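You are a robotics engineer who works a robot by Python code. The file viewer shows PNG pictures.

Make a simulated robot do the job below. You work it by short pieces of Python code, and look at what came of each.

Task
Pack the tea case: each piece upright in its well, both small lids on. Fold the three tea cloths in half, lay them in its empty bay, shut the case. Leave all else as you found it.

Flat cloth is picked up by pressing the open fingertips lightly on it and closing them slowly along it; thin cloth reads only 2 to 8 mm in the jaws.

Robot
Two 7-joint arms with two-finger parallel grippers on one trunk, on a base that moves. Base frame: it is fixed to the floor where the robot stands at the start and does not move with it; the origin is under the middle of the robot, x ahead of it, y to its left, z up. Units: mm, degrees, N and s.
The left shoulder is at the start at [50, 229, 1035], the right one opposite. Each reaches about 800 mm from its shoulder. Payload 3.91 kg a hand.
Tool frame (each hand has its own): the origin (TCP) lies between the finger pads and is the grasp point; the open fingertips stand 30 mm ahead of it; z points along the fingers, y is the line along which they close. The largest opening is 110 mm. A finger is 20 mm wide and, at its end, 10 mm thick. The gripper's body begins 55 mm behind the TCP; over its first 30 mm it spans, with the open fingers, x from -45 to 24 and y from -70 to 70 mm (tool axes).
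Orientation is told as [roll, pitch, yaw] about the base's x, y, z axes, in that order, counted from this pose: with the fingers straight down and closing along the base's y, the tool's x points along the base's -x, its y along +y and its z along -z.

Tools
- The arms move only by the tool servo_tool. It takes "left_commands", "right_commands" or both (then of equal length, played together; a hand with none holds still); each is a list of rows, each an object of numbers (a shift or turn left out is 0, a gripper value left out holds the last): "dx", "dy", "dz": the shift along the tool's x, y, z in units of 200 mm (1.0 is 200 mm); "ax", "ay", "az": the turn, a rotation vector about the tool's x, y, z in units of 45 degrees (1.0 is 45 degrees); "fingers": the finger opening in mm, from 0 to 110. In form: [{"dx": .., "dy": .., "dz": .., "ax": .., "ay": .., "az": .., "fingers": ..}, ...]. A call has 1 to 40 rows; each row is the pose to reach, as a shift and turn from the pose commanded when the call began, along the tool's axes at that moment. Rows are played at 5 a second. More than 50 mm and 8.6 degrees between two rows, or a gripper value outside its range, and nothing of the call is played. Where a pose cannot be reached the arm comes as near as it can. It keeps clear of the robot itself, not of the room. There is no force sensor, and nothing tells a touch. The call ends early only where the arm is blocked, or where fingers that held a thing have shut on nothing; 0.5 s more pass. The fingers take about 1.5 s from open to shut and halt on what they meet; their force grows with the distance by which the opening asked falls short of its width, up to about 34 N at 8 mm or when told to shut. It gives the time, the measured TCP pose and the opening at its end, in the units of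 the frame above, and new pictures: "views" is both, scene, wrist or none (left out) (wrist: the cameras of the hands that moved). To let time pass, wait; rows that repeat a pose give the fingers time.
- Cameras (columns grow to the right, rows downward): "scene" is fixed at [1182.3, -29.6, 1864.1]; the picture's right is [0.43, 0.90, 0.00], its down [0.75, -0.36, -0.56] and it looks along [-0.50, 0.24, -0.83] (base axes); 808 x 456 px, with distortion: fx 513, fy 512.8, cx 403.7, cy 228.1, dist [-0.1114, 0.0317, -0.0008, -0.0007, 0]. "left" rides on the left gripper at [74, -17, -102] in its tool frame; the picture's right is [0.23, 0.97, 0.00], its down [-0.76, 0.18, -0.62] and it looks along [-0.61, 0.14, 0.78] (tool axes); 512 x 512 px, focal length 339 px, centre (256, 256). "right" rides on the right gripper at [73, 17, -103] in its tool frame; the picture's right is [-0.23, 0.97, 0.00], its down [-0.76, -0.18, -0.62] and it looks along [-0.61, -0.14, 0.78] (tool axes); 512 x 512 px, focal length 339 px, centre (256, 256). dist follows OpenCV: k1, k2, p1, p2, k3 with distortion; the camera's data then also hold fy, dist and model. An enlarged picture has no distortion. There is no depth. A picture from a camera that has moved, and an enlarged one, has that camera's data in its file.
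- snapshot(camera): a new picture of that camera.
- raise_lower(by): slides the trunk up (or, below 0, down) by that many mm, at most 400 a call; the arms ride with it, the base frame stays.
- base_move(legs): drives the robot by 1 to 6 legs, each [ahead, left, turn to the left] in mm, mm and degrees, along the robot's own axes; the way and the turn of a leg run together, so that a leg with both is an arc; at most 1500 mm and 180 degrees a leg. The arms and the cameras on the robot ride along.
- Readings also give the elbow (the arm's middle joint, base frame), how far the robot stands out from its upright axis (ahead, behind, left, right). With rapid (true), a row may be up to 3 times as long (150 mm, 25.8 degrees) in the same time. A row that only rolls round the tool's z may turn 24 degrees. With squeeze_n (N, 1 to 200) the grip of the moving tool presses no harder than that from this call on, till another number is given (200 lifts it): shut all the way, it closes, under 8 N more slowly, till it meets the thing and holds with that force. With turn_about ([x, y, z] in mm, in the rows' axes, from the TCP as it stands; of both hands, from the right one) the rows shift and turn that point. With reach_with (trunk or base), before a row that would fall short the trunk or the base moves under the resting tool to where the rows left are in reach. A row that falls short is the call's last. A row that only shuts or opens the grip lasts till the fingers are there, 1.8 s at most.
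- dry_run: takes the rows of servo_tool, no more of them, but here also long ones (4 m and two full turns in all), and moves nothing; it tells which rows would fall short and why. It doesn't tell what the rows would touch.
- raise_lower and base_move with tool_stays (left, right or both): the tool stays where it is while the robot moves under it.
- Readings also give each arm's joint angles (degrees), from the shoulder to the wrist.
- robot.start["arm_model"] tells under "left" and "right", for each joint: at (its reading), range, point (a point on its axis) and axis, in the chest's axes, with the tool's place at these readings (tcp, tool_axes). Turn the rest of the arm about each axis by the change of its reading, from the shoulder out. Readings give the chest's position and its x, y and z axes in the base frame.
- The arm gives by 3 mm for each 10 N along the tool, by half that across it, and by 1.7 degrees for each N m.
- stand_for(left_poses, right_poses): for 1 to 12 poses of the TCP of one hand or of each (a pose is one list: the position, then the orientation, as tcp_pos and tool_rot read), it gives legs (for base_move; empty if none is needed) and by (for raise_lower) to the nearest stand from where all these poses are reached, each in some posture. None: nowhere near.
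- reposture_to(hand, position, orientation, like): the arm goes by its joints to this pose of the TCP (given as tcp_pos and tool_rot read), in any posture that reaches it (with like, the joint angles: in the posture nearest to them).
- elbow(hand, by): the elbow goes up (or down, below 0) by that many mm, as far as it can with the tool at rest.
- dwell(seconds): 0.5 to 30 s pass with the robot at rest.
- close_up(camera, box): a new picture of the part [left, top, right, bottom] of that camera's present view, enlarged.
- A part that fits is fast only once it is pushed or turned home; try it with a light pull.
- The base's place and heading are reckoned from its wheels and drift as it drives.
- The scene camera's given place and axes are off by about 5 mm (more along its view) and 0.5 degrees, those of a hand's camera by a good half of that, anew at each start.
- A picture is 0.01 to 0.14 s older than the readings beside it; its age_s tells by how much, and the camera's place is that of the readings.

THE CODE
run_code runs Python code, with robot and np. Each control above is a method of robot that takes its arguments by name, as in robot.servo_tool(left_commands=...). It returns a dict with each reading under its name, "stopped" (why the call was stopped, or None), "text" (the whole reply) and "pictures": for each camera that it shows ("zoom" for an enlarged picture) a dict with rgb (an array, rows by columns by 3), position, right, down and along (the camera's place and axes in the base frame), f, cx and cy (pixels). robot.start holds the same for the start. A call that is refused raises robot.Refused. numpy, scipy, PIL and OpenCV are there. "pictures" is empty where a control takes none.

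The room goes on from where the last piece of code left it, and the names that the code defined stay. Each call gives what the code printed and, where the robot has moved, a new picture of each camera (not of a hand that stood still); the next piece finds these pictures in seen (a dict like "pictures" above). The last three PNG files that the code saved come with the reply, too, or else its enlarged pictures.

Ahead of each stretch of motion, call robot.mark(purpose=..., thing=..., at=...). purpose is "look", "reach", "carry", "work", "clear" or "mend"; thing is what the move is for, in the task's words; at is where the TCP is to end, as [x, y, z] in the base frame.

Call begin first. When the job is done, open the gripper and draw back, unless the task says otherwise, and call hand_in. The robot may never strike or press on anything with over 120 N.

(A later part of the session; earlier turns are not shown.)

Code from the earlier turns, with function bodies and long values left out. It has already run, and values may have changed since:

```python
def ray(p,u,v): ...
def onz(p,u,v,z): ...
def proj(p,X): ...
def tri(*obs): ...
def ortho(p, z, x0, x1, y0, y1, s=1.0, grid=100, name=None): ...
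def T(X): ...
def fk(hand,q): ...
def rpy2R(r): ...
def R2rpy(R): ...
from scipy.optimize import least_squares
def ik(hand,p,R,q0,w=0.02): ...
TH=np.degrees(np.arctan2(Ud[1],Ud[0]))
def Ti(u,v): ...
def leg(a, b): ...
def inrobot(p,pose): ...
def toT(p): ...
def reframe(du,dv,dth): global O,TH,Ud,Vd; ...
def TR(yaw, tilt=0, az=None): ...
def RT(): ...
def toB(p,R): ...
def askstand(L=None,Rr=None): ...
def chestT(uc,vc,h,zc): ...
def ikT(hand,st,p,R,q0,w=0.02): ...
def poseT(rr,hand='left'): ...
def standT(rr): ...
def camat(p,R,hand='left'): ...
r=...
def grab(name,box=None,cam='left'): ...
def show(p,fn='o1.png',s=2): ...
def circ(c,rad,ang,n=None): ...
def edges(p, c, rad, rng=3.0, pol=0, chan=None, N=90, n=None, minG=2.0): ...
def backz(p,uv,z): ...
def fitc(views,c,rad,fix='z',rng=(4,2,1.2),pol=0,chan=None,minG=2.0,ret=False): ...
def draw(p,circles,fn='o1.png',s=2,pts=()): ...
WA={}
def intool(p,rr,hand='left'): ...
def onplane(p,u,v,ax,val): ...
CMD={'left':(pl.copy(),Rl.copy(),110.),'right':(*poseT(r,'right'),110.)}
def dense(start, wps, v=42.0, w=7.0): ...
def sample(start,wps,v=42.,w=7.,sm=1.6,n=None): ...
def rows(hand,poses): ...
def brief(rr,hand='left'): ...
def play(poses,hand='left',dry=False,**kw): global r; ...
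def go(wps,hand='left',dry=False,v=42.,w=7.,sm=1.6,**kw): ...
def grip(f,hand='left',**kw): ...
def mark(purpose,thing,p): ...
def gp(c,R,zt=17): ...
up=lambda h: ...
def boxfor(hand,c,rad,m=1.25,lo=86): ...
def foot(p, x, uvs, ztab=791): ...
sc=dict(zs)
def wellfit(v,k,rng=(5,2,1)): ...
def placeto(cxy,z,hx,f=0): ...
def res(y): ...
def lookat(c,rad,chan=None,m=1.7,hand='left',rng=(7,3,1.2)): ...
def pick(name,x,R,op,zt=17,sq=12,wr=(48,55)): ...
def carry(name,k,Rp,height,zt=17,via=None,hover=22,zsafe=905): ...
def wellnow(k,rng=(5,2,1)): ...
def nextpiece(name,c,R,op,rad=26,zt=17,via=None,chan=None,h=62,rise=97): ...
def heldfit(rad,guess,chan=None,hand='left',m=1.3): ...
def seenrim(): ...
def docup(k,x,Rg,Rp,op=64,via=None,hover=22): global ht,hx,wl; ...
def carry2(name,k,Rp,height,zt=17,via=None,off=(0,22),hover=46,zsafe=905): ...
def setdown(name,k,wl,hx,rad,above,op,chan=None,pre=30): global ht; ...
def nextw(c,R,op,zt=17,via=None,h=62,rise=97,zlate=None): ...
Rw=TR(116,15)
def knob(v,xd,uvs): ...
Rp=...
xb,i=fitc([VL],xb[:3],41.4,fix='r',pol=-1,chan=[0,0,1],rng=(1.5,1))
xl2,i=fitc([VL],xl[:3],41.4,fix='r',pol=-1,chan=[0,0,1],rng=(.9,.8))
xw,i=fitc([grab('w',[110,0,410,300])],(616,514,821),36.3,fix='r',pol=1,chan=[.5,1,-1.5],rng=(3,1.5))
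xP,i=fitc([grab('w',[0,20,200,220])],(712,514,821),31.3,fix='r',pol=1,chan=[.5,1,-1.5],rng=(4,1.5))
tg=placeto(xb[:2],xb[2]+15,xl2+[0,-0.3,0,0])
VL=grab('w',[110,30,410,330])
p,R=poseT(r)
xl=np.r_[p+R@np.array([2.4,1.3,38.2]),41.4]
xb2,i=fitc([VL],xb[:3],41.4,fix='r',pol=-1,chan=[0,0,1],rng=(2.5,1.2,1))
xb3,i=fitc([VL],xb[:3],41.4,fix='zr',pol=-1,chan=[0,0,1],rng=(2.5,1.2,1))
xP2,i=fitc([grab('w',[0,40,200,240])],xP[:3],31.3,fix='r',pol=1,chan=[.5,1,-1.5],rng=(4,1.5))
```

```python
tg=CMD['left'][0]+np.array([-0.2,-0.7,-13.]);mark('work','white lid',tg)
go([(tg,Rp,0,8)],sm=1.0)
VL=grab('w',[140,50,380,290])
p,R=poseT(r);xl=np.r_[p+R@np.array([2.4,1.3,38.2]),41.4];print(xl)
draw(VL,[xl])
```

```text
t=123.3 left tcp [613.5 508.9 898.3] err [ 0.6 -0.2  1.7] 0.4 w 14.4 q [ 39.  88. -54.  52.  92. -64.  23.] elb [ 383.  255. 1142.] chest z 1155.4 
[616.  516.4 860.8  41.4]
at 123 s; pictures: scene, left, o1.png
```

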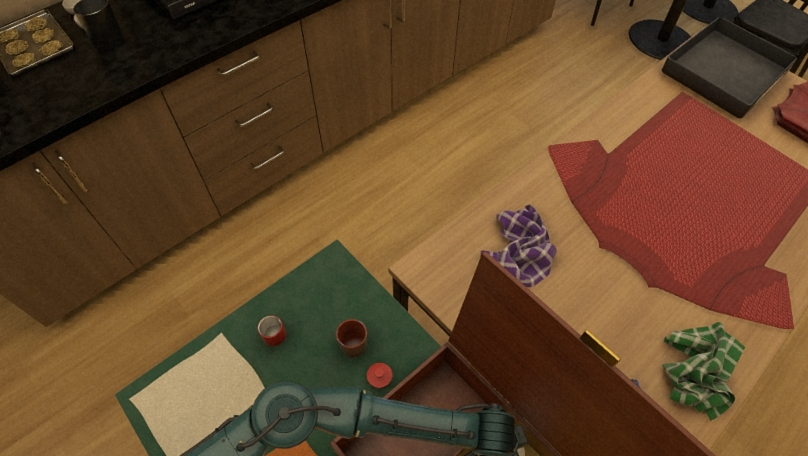

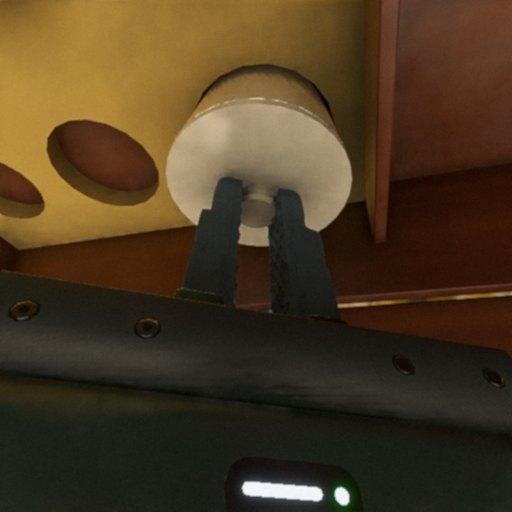

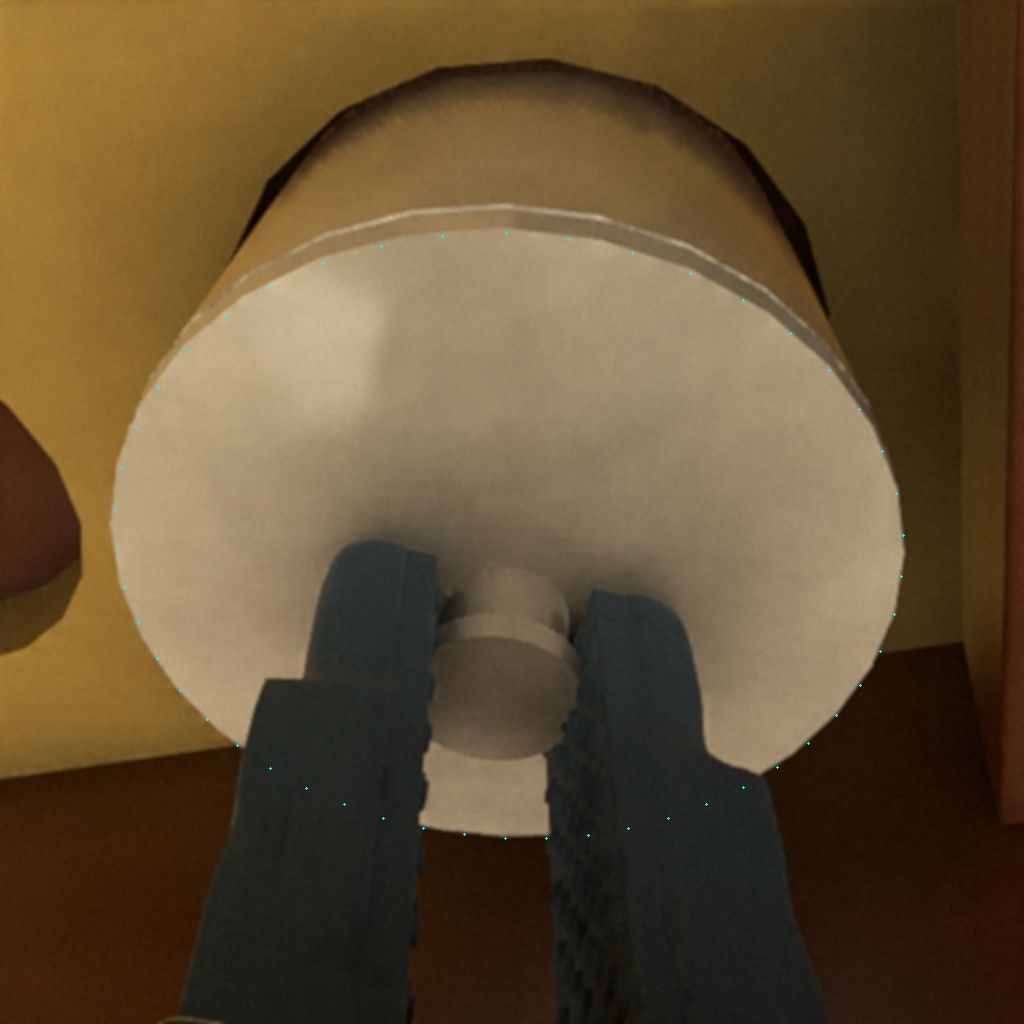

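```python
p0=CMD['left'][0];mark('clear','white lid',p0+np.array([-10,-55,80]))
grip(30)
go([(p0+up(45),Rp,30,30),(p0+np.array([-15,-55,85]),TR(70,8),60)],sm=1.3)
v=grab('w',boxfor('left',(616,516,861),42,1.8));show(v,'o1.png')
pz=r['robot x, y, heading'];print(T(pz[:2]),pz[2]-TH)
g=[*Ti(515,-288),TH+4]
def drive(legs,**kw):
    global r
    a=np.array(r['robot x, y, heading'],float);old={h:poseT(r,h) for h in('left','right')}
    r=robot.base_move(legs=legs,**kw)
    for h in('left','right'):
        p,R=poseT(r,h);dR=R@old[h][1].T
        CMD[h]=(p+dR@(CMD[h][0]-old[h][0]),dR@CMD[h][1],CMD[h][2])
    print('base',T(r['robot x, y, heading'][:2]),round(r['robot x, y, heading'][2]-TH,1),r['stopped']);brief(r)
mark('reach','brown pot',CMD['left'][0]+[168,0,0])
drive([leg(pz,g)])
v=grab('a');ortho(v,822,550,850,330,630,3.3,grid=50,name='o2.png')
```

```text
t=123.8 left tcp [613.  509.2 898.4] err [0.1 0.2 1.8] 0.3 w 30.2 q [ 40.  88. -53.  52.  91. -64.  22.] elb [ 384.  255. 1141.] chest z 1155.3 
t=125.2 left tcp [598.3 453.7 981.5] err [ 0.4 -0.3 -0.1] 0.3 w 60.1 q [ 43.  99. -50.  69.  93. -80.  38.] elb [ 346.  251. 1187.] chest z 1155.3 
[ 346.9 -287. ] 4.425984686114845
base [ 516.  -288.8] 4.2 None
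t=127.0 left tcp [767.8 453.1 981.1] err [ 0.4 -0.3 -0.1] 0.3 w 60.1 q [ 43.  98. -50.  69.  93. -80.  38.] elb [ 515.  252. 1187.] chest z 1155.6
at 127 s; pictures: scene, right, left, o1.png, o2.png
```

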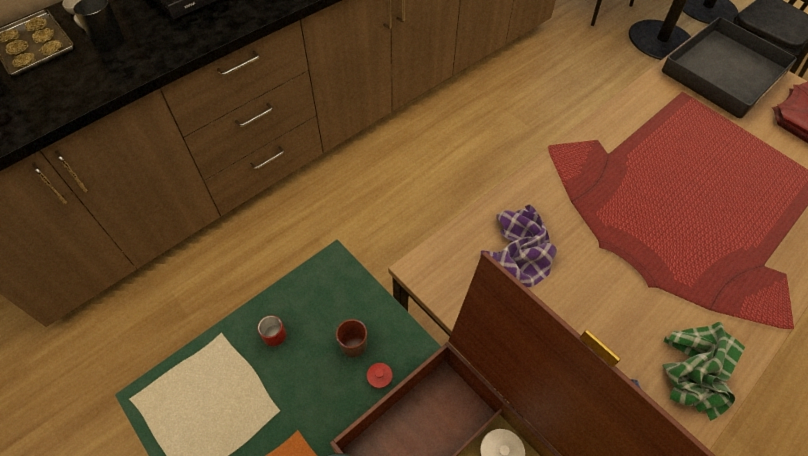

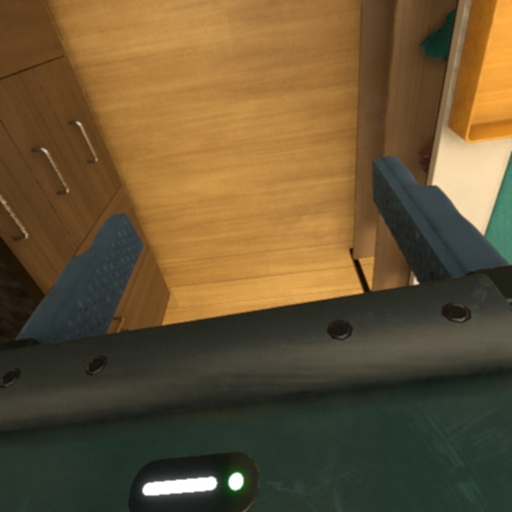

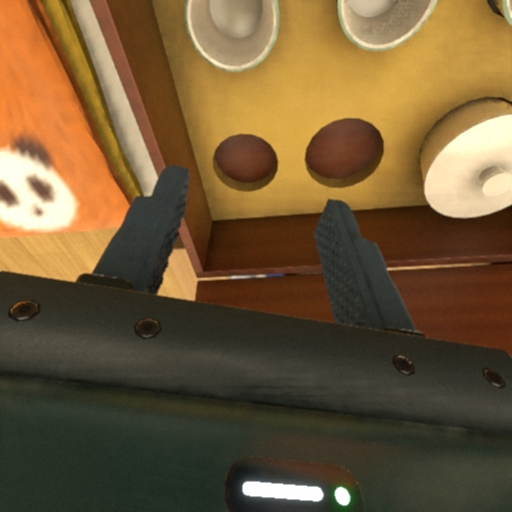

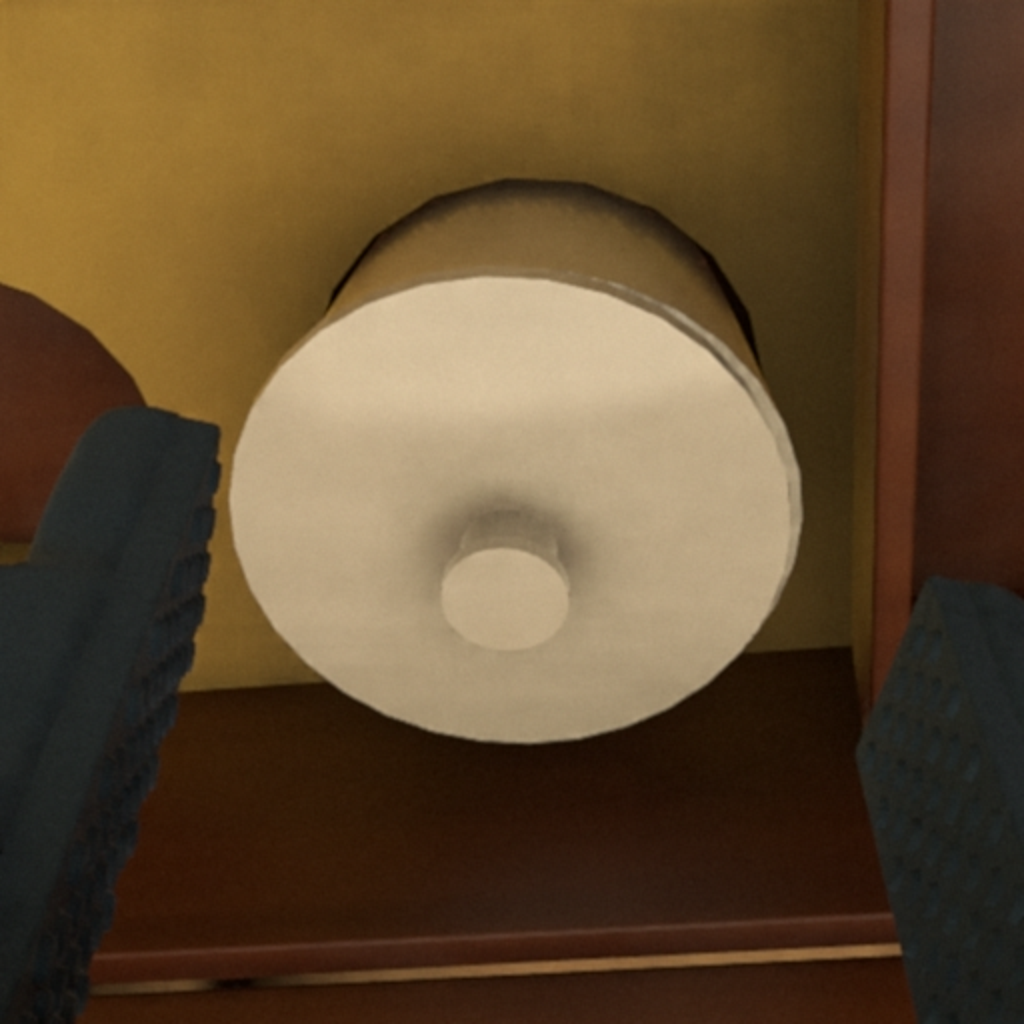

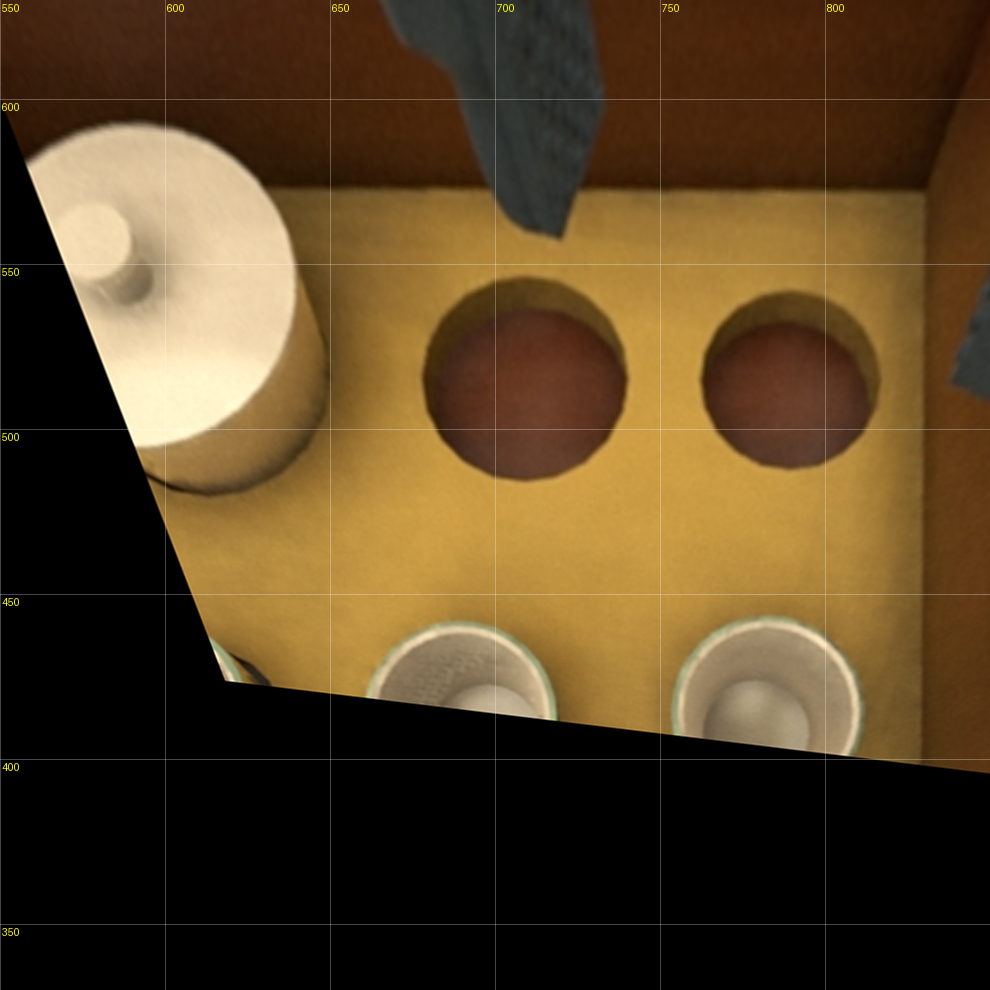

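```python
for k,c in(('P',(709,515)),('C',(790,515))):
    x,i=fitc([grab('w',boxfor('left',(*c,822),30,1.6))],(*c,822),WA[k][3],fix='r',pol=1,chan=[.5,1,-1.5],rng=(3,1.5,1));print(k,x,i);WA[k][:2]=x[:2]
Rk=TR(118,12);c=np.array([116,338,841.]);hv=gp(c,Rk,12)+np.array([6,-10,62])
w=[(np.array([440,410,962.]),TR(95,12),66),(hv+np.array([45,8,15]),Rk,66),(hv,Rk,66)]
RED=[1,-.5,-.5]
if 'every row' in go(w,dry=True):
    mark('reach','red caddy',hv);go(w,sm=1.4)
    VK=grab('k',boxfor('left',c-[0,0,12],26,2.0));show(VK)
```

```text
P [708.7 515.8 821.8  31.3] (90, 0.09)
C [789.2 515.3 822.   27.3] (90, 0.09)
18 left hand would fall short: row 17, 18 (row 17: joint 2, 5 at its end (1 is at the shoulder); short by 35.0 mm and 1.0 degrees; another posture of the arm reaches the last pose; with reach_with the robot looks for a place from which the rows are in reach)
at 127 s; pictures: scene, 215_zoom.png, 216_zoom.png
```

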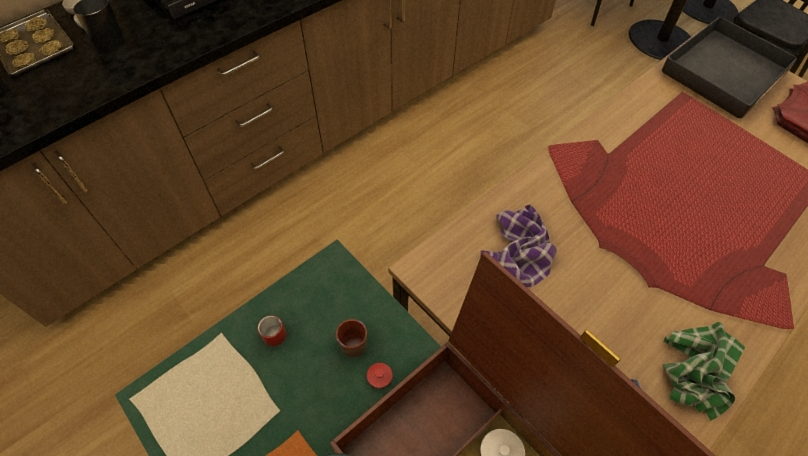

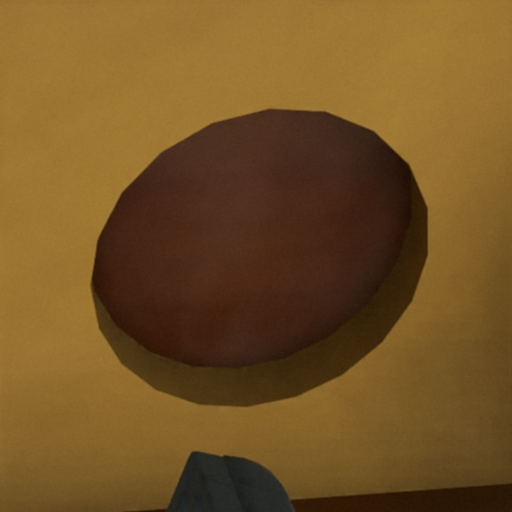

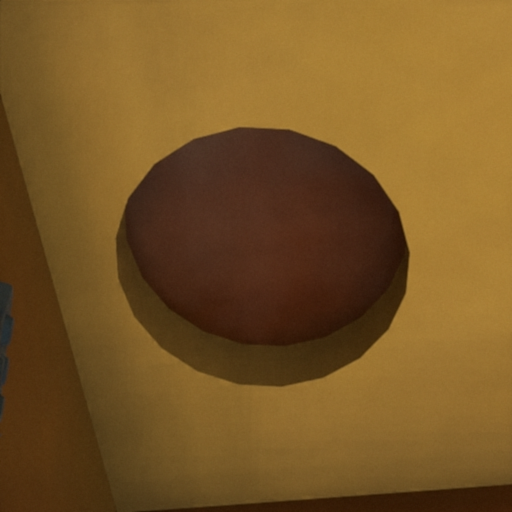

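```python
for yaw,tilt in[(138,12),(155,12),(138,10),(120,9)]:
    Rk=TR(yaw,tilt);hv=gp(c,Rk,12)+np.array([4,-4,58])
    w=[(np.array([440,430,958.]),TR((70+yaw)/2,tilt),66),(hv+np.array([45,20,12]),Rk,66),(hv,Rk,66)]
    print(yaw,tilt);go(w,dry=True)
st=standT(r)
for tilt in(10,12,14):
    print(ikT('left',st,gp((789,515,858),TR(50,tilt),12),TR(50,tilt),[-30,100,0,40,120,-50,20]))
```

```text
138 12
18 every row is in reach
155 12
18 every row is in reach
138 10
18 every row is in reach
120 9
18 every row is in reach
(array([-66. , 110.2,   0.4,  38.8, 156.2, -52.3, -10.8]), np.float64(3.6), np.float64(0.4), array([ 633.5,  242.8, 1180.8]))
(array([-66. , 106. ,  11.3,  40. , 142.8, -51.9,  -6.5]), np.float64(0.1), np.float64(0.0), array([ 616.9,  247.5, 1174. ]))
(array([-61. , 103.2,  12.3,  43.9, 134.6, -49.7,  -3. ]), np.float64(0.0), np.float64(0.0), array([ 601.8,  250.4, 1174.7]))
at 127 s; pictures: scene
```

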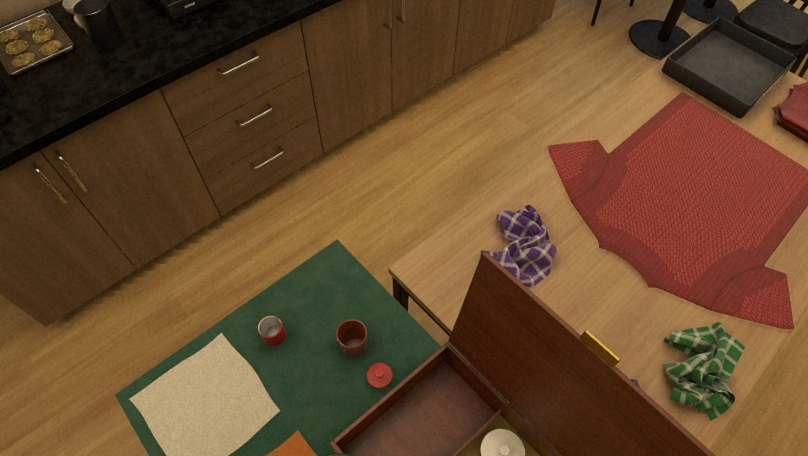

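```python
Rk=TR(140,14);hv=gp(c,Rk,12)+np.array([4,-4,58])
w=[(np.array([440,430,958.]),TR(105,13),66),(hv+np.array([45,20,12]),Rk,66),(hv,Rk,66)]
if 'every row' in go(w,dry=True):
    mark('reach','red caddy',hv);go(w,sm=1.4)
    VK=grab('k',boxfor('left',c-[0,0,12],26,2.0))
    x,i=fitc([VK],c,26.1,fix='zr',pol=-1,chan=[1,0,0],rng=(7,3,1.2));x,i=fitc([VK],x[:3],26.1,fix='r',pol=-1,chan=[1,0,0],rng=(2,1.2,1));print(x,i)
    draw(VK,[x])
```

```text
18 every row is in reach
t=130.9 left tcp [122.4 331.8 908.3] err [ 0.2 -0.4 -2.3] 0.6 w 65.9 q [  61.  147. -145.   66.  154.  -38.   17.] elb [ 308.  106. 1264.] chest z 1155.1 
[114.7 340.3 837.   26.1] (75, 0.11)
at 131 s; pictures: scene, left, o1.png
```

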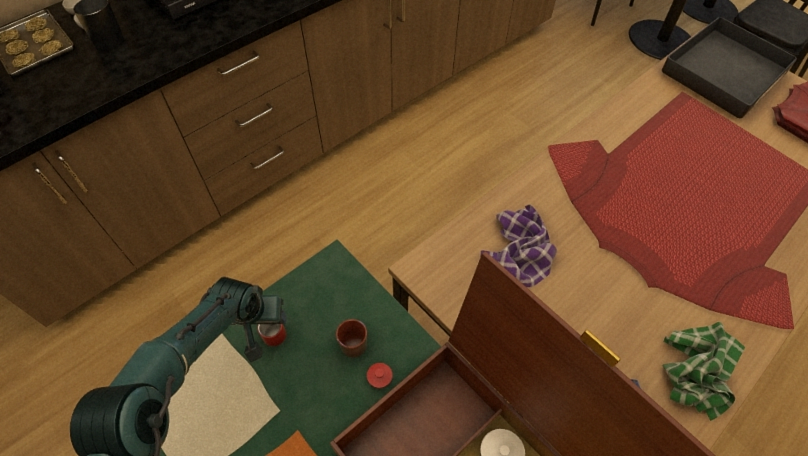

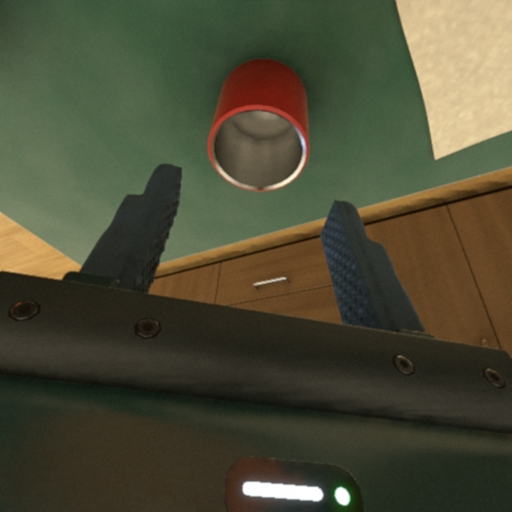

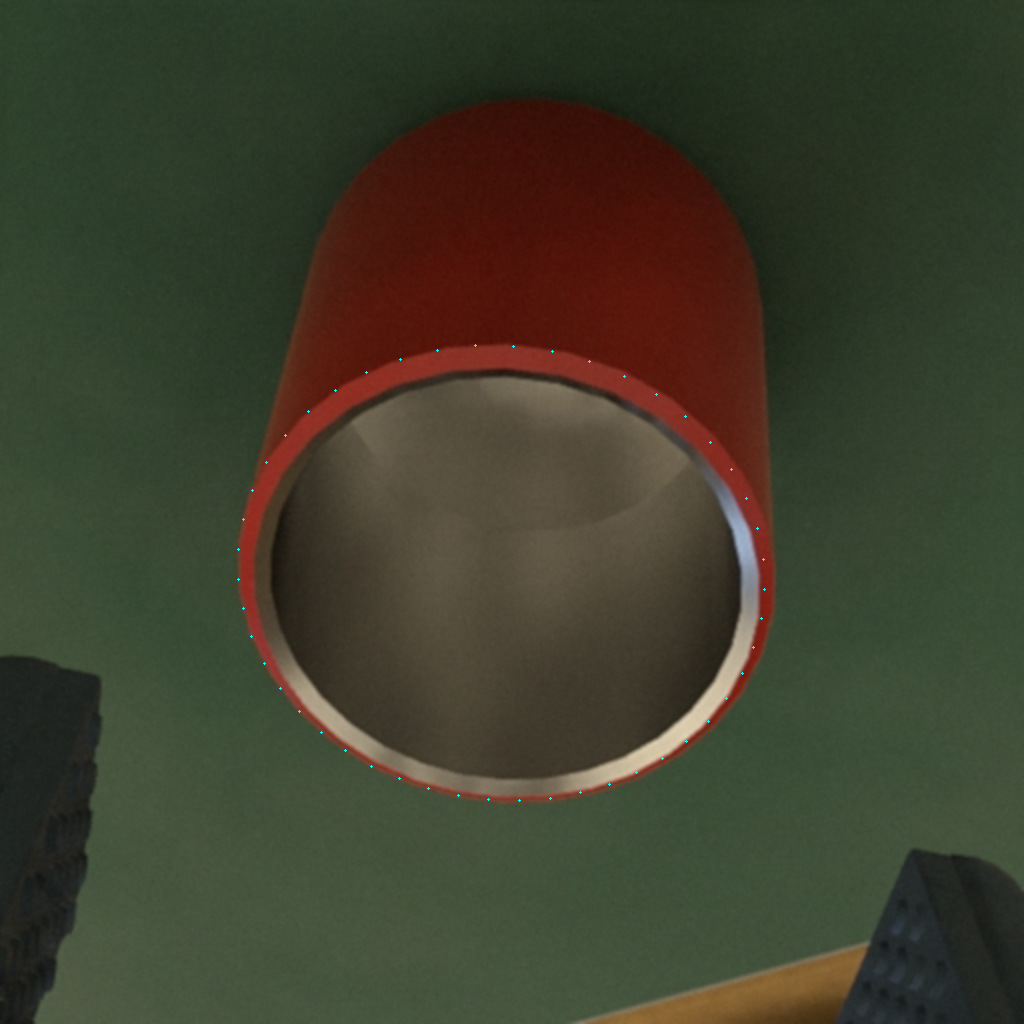

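```python
RED=[1,-.8,0]
x,i=fitc([VK],x[:3],26.1,fix='r',pol=-1,chan=RED,rng=(2,1.2,1));print(x,i)
uvs=np.array([(535,99),(470,107),(600,109),(410,133),(665,143),(360,177),(715,190),(322,235),(750,255)])/2
s=least_squares(lambda y:np.linalg.norm(backz(VK,uvs,y[0])[:,:2]-x[:2],axis=1)-y[1],[790,26]);print(s.x,s.fun)
sk=grab('s',[250,310,295,355],'scene');sk.update(position=sc['position'],right=sc['right'],down=sc['down'],along=sc['along'])
print(fitc([sk],(111,344,844),26.1,fix='z',pol=-1,chan=RED,rng=(2,1.2,1)))
draw(VK,[x,np.r_[x[:2],s.x]])
```

```text
[115.4 339.3 838.7  26.1] (88, 0.09)
[789.   26.1] [ 0.  -0.   0.1 -0.1 -0.  -0.2  0.1 -0.   0.2]
(array([110.1, 343.9, 844. ,  26.3]), (66, 0.08))
at 131 s; pictures: o1.png
```

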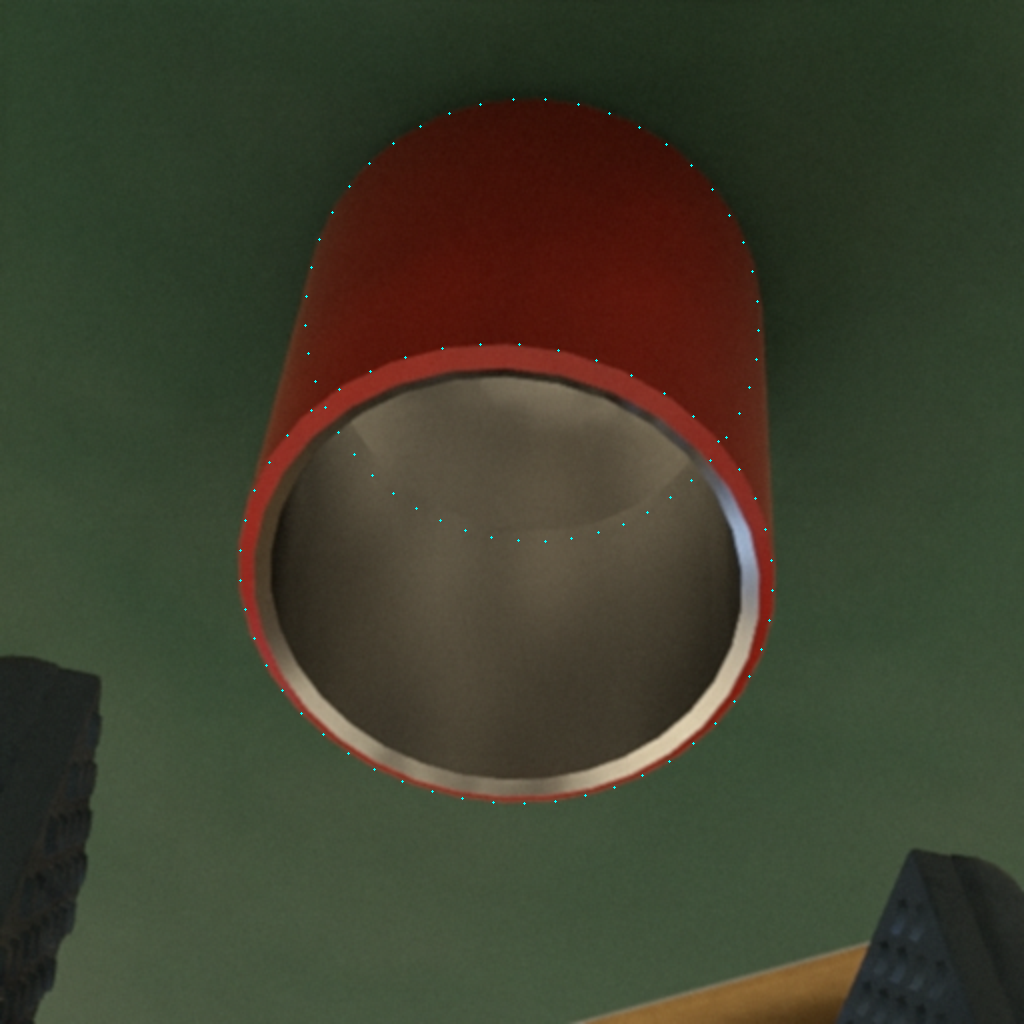

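```python
if pick('red caddy',x[:3]-[0,0,8],Rk,64,zt=22,sq=15):
    g=CMD['left'][0];Rp=TR(48,14);top=gp((*WA['C'][:2],822+30+50-8),Rp,22)
    w=[(g+np.array([2,4,50]),Rk,0),(np.array([190,355,935.]),TR(133,14),0),(np.array([340,400,972.]),TR(115,14),0),(np.array([560,440,975.]),TR(85,14),0),(np.array([*top[:2],962.])-[25,20,0],Rp,0),(top,Rp,0,28)]
    if 'every row' in go(w,dry=True):
        mark('carry','red caddy',top);go(w,sm=1.4)
        hx,v,ht=heldfit(26.1,np.array([-2,1,14.]),chan=[1,-1.3,0]);draw(v,[np.r_[hx[:3],26.1]]);wl=wellnow('C',rng=(8,3,1))
```

```text
t=132.0 left tcp [120.6 336.6 849.8] err [ 0.6  0.2 -2.3] 0.6 w 63.0 q [  73.  147. -145.   60.  141.  -37.   23.] elb [ 289.  104. 1212.] chest z 1155.8 
t=133.2 left tcp [120.9 337.  849.6] err [ 1.   0.6 -2.5] 0.3 w 51.8 q [  73.  146. -146.   60.  141.  -37.   24.] elb [ 291.  106. 1213.] chest z 1155.8 
22 every row is in reach
t=138.0 left tcp [786.  511.8 915.6] err [0.4 0.4 0.3] 0.4 w 51.7 q [ 10.  77.   5.  48.  70. -78.   2.] elb [ 559.  249. 1093.] chest z 1155.9 
held rim [787.2 513.7 906.5  26.1] (41, 0.51) tilt deg [ 0.1 -0.1] in tool [0.1 0.4 9.4]
C A: [789.2 515.3 821.   27.3] zfix [788.2 515.7 821.   27.3] (56, 0.11) rfix [787.9 515.3 822.2  27.3] (55, 0.09)
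at 138 s; pictures: scene, left, o1.png, o2.png
```

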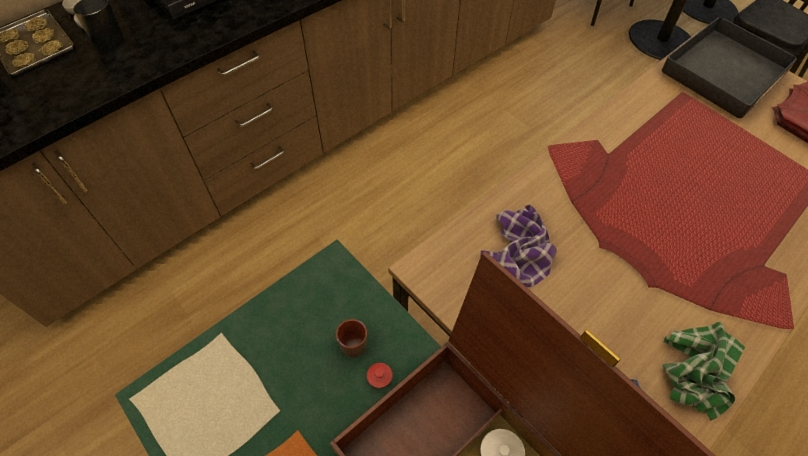

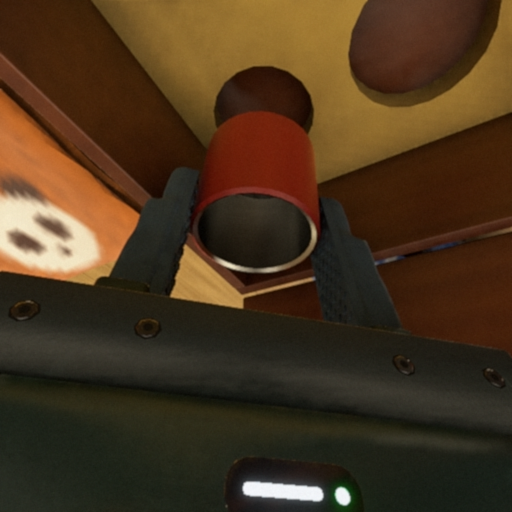

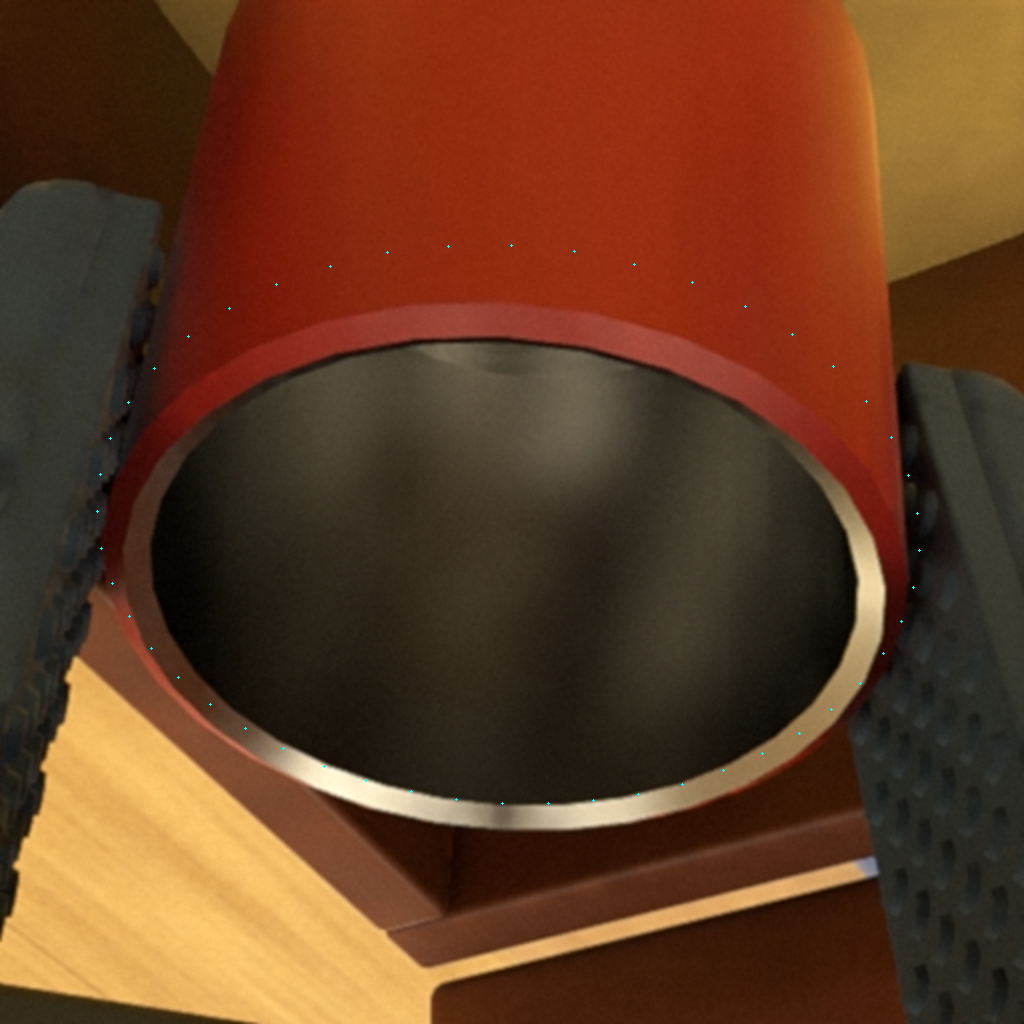

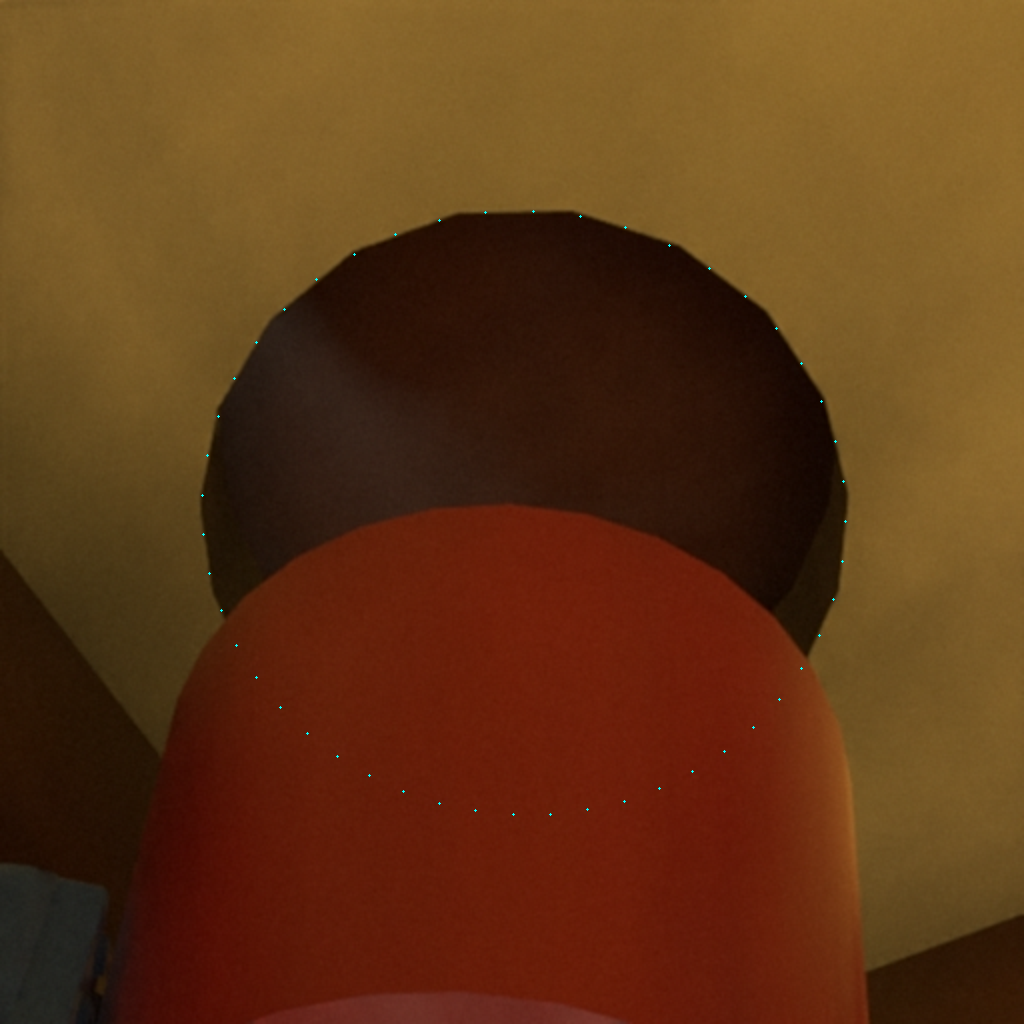

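```python
def rimpts(v,uvs,rad,c0):
    uvs=np.array(uvs,float)/2
    s=least_squares(lambda y:np.linalg.norm(backz(v,uvs,y[2])[:,:2]-y[:2],axis=1)-rad,c0);return s.x,np.abs(s.fun).max()
xr,e=rimpts(v,[(480,302),(350,318),(620,320),(230,366),(760,383),(140,440),(860,470),(103,540),(908,590),(125,640),(880,690),(230,745),(780,770),(400,815),(640,818),(520,830)],26.1,[788,516,903]);print(xr,e)
p,R=poseT(r);ht=R.T@(xr-p);print(ht)
def footfit(c,rad):
    vf=grab('w',boxfor('left',c,rad,1.5))
    xf=np.r_[c,rad]
    E=edges(vf,c,rad,2.5,-1,[1,-1.2,0],N=180,minG=6)
    dirn=(vf['position'][:2]-c[:2]);dirn/=np.linalg.norm(dirn)
    B=backz(vf,E,c[2])[:,:2]-c[:2];E=E[(B@dirn)>rad*.3]
    s=least_squares(lambda y:np.linalg.norm(backz(vf,E,c[2])[:,:2]-y,axis=1)-rad,c[:2],loss='cauchy',f_scale=.2)
    return np.r_[s.x,c[2],rad],len(E),np.median(np.abs(s.fun)),vf
xf,n,e,vf=footfit(xr-up(49.7),26.1);print('foot',xf,n,e);draw(vf,[xf,wl,np.r_[xr,26.1]])
```

```text
[789.7 517.7 905.7] 0.7626358340396067
[-4.3  1.1 11.3]
foot [789.5 518.  856.   26.1] 73 0.0851685473894257
at 138 s; pictures: o1.png
```

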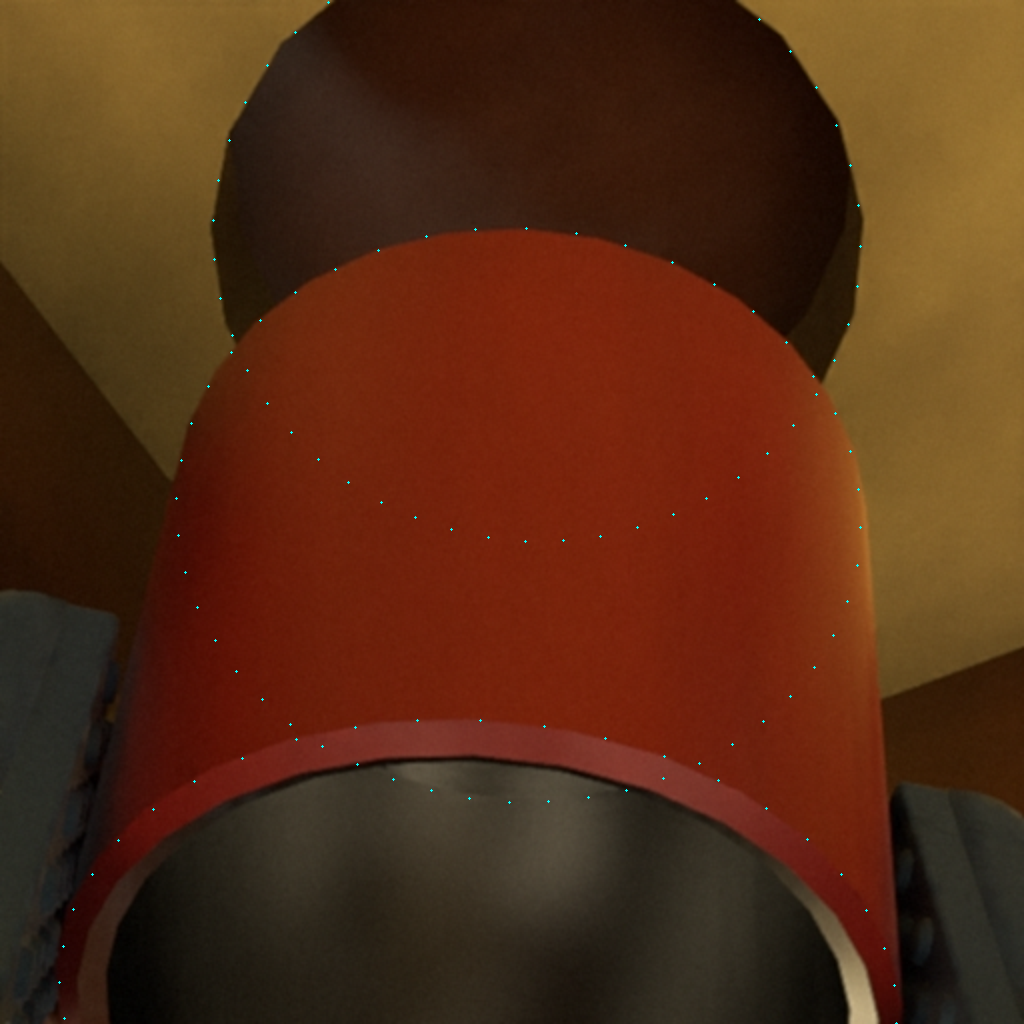

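```python
ft=R.T@(xf[:3]-p)
tg=placeto(wl[:2],wl[2]+4,xf);mark('carry','red caddy',tg)
go([(tg,Rp,0,18)],sm=1.2)
p,R=poseT(r);xf2=np.r_[p+R@ft,26.1]
vf=grab('w',boxfor('left',wl[:3],27,1.5))
w2,i=fitc([vf],wl[:3],27.3,fix='zr',pol=1,chan=[0,1,-.5],rng=(1.5,1),minG=6);print(xf2,w2,i)
draw(vf,[xf2,w2])
```

```text
t=139.0 left tcp [784.7 508.8 885.2] err [ 0.7  0.2 -0.3] 0.4 w 51.7 q [  8.  75.   5.  48.  69. -75.   2.] elb [ 557.  245. 1079.] chest z 1155.8 
[788.3 515.1 825.6  26.1] [788.1 515.4 822.2  27.3] (51, 0.12)
at 139 s; pictures: scene, left, o1.png
```

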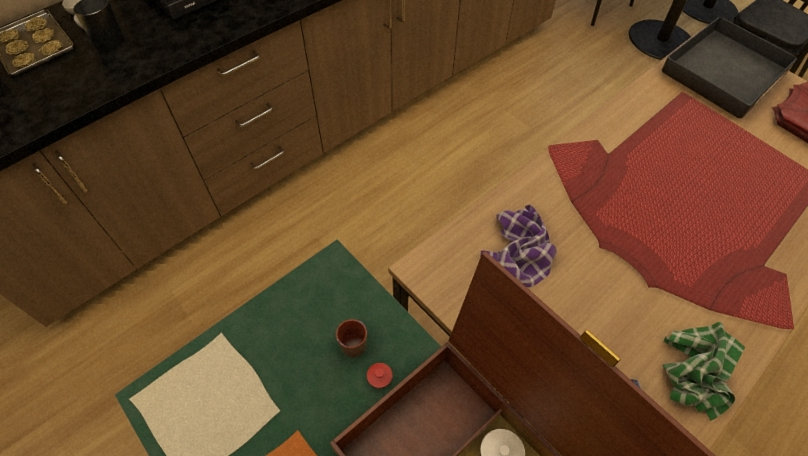

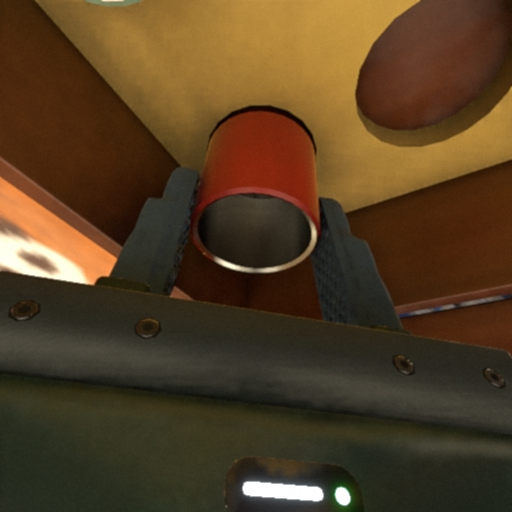

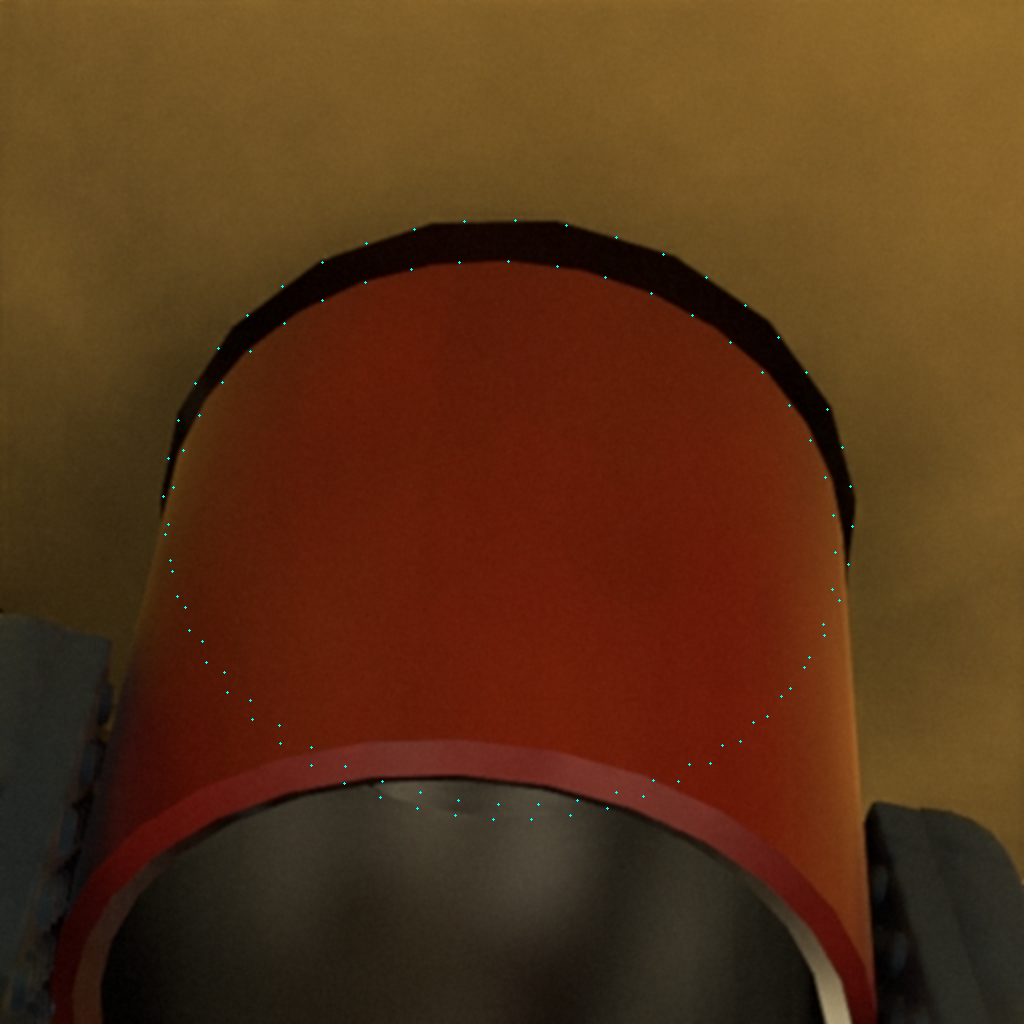

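```python
tg=CMD['left'][0]+np.array([-0.2,0.2,-20.]);mark('carry','red caddy',tg)
go([(tg,Rp,0,9)],sm=1.0)
p,R=poseT(r);xr2=np.r_[p+R@ht,26.1];print(xr2)
vf=grab('w',[140,70,380,310]);draw(vf,[xr2,w2])
```

```text
t=140.1 left tcp [786.2 511.  876. ] err [ 2.3  2.2 10.5] 1.3 w 51.9 q [  9.  73.   4.  47.  68. -73.   2.] elb [ 561.  244. 1073.] chest z 1156.2 
[790.  517.  866.2  26.1]
at 140 s; pictures: scene, left, o1.png
```

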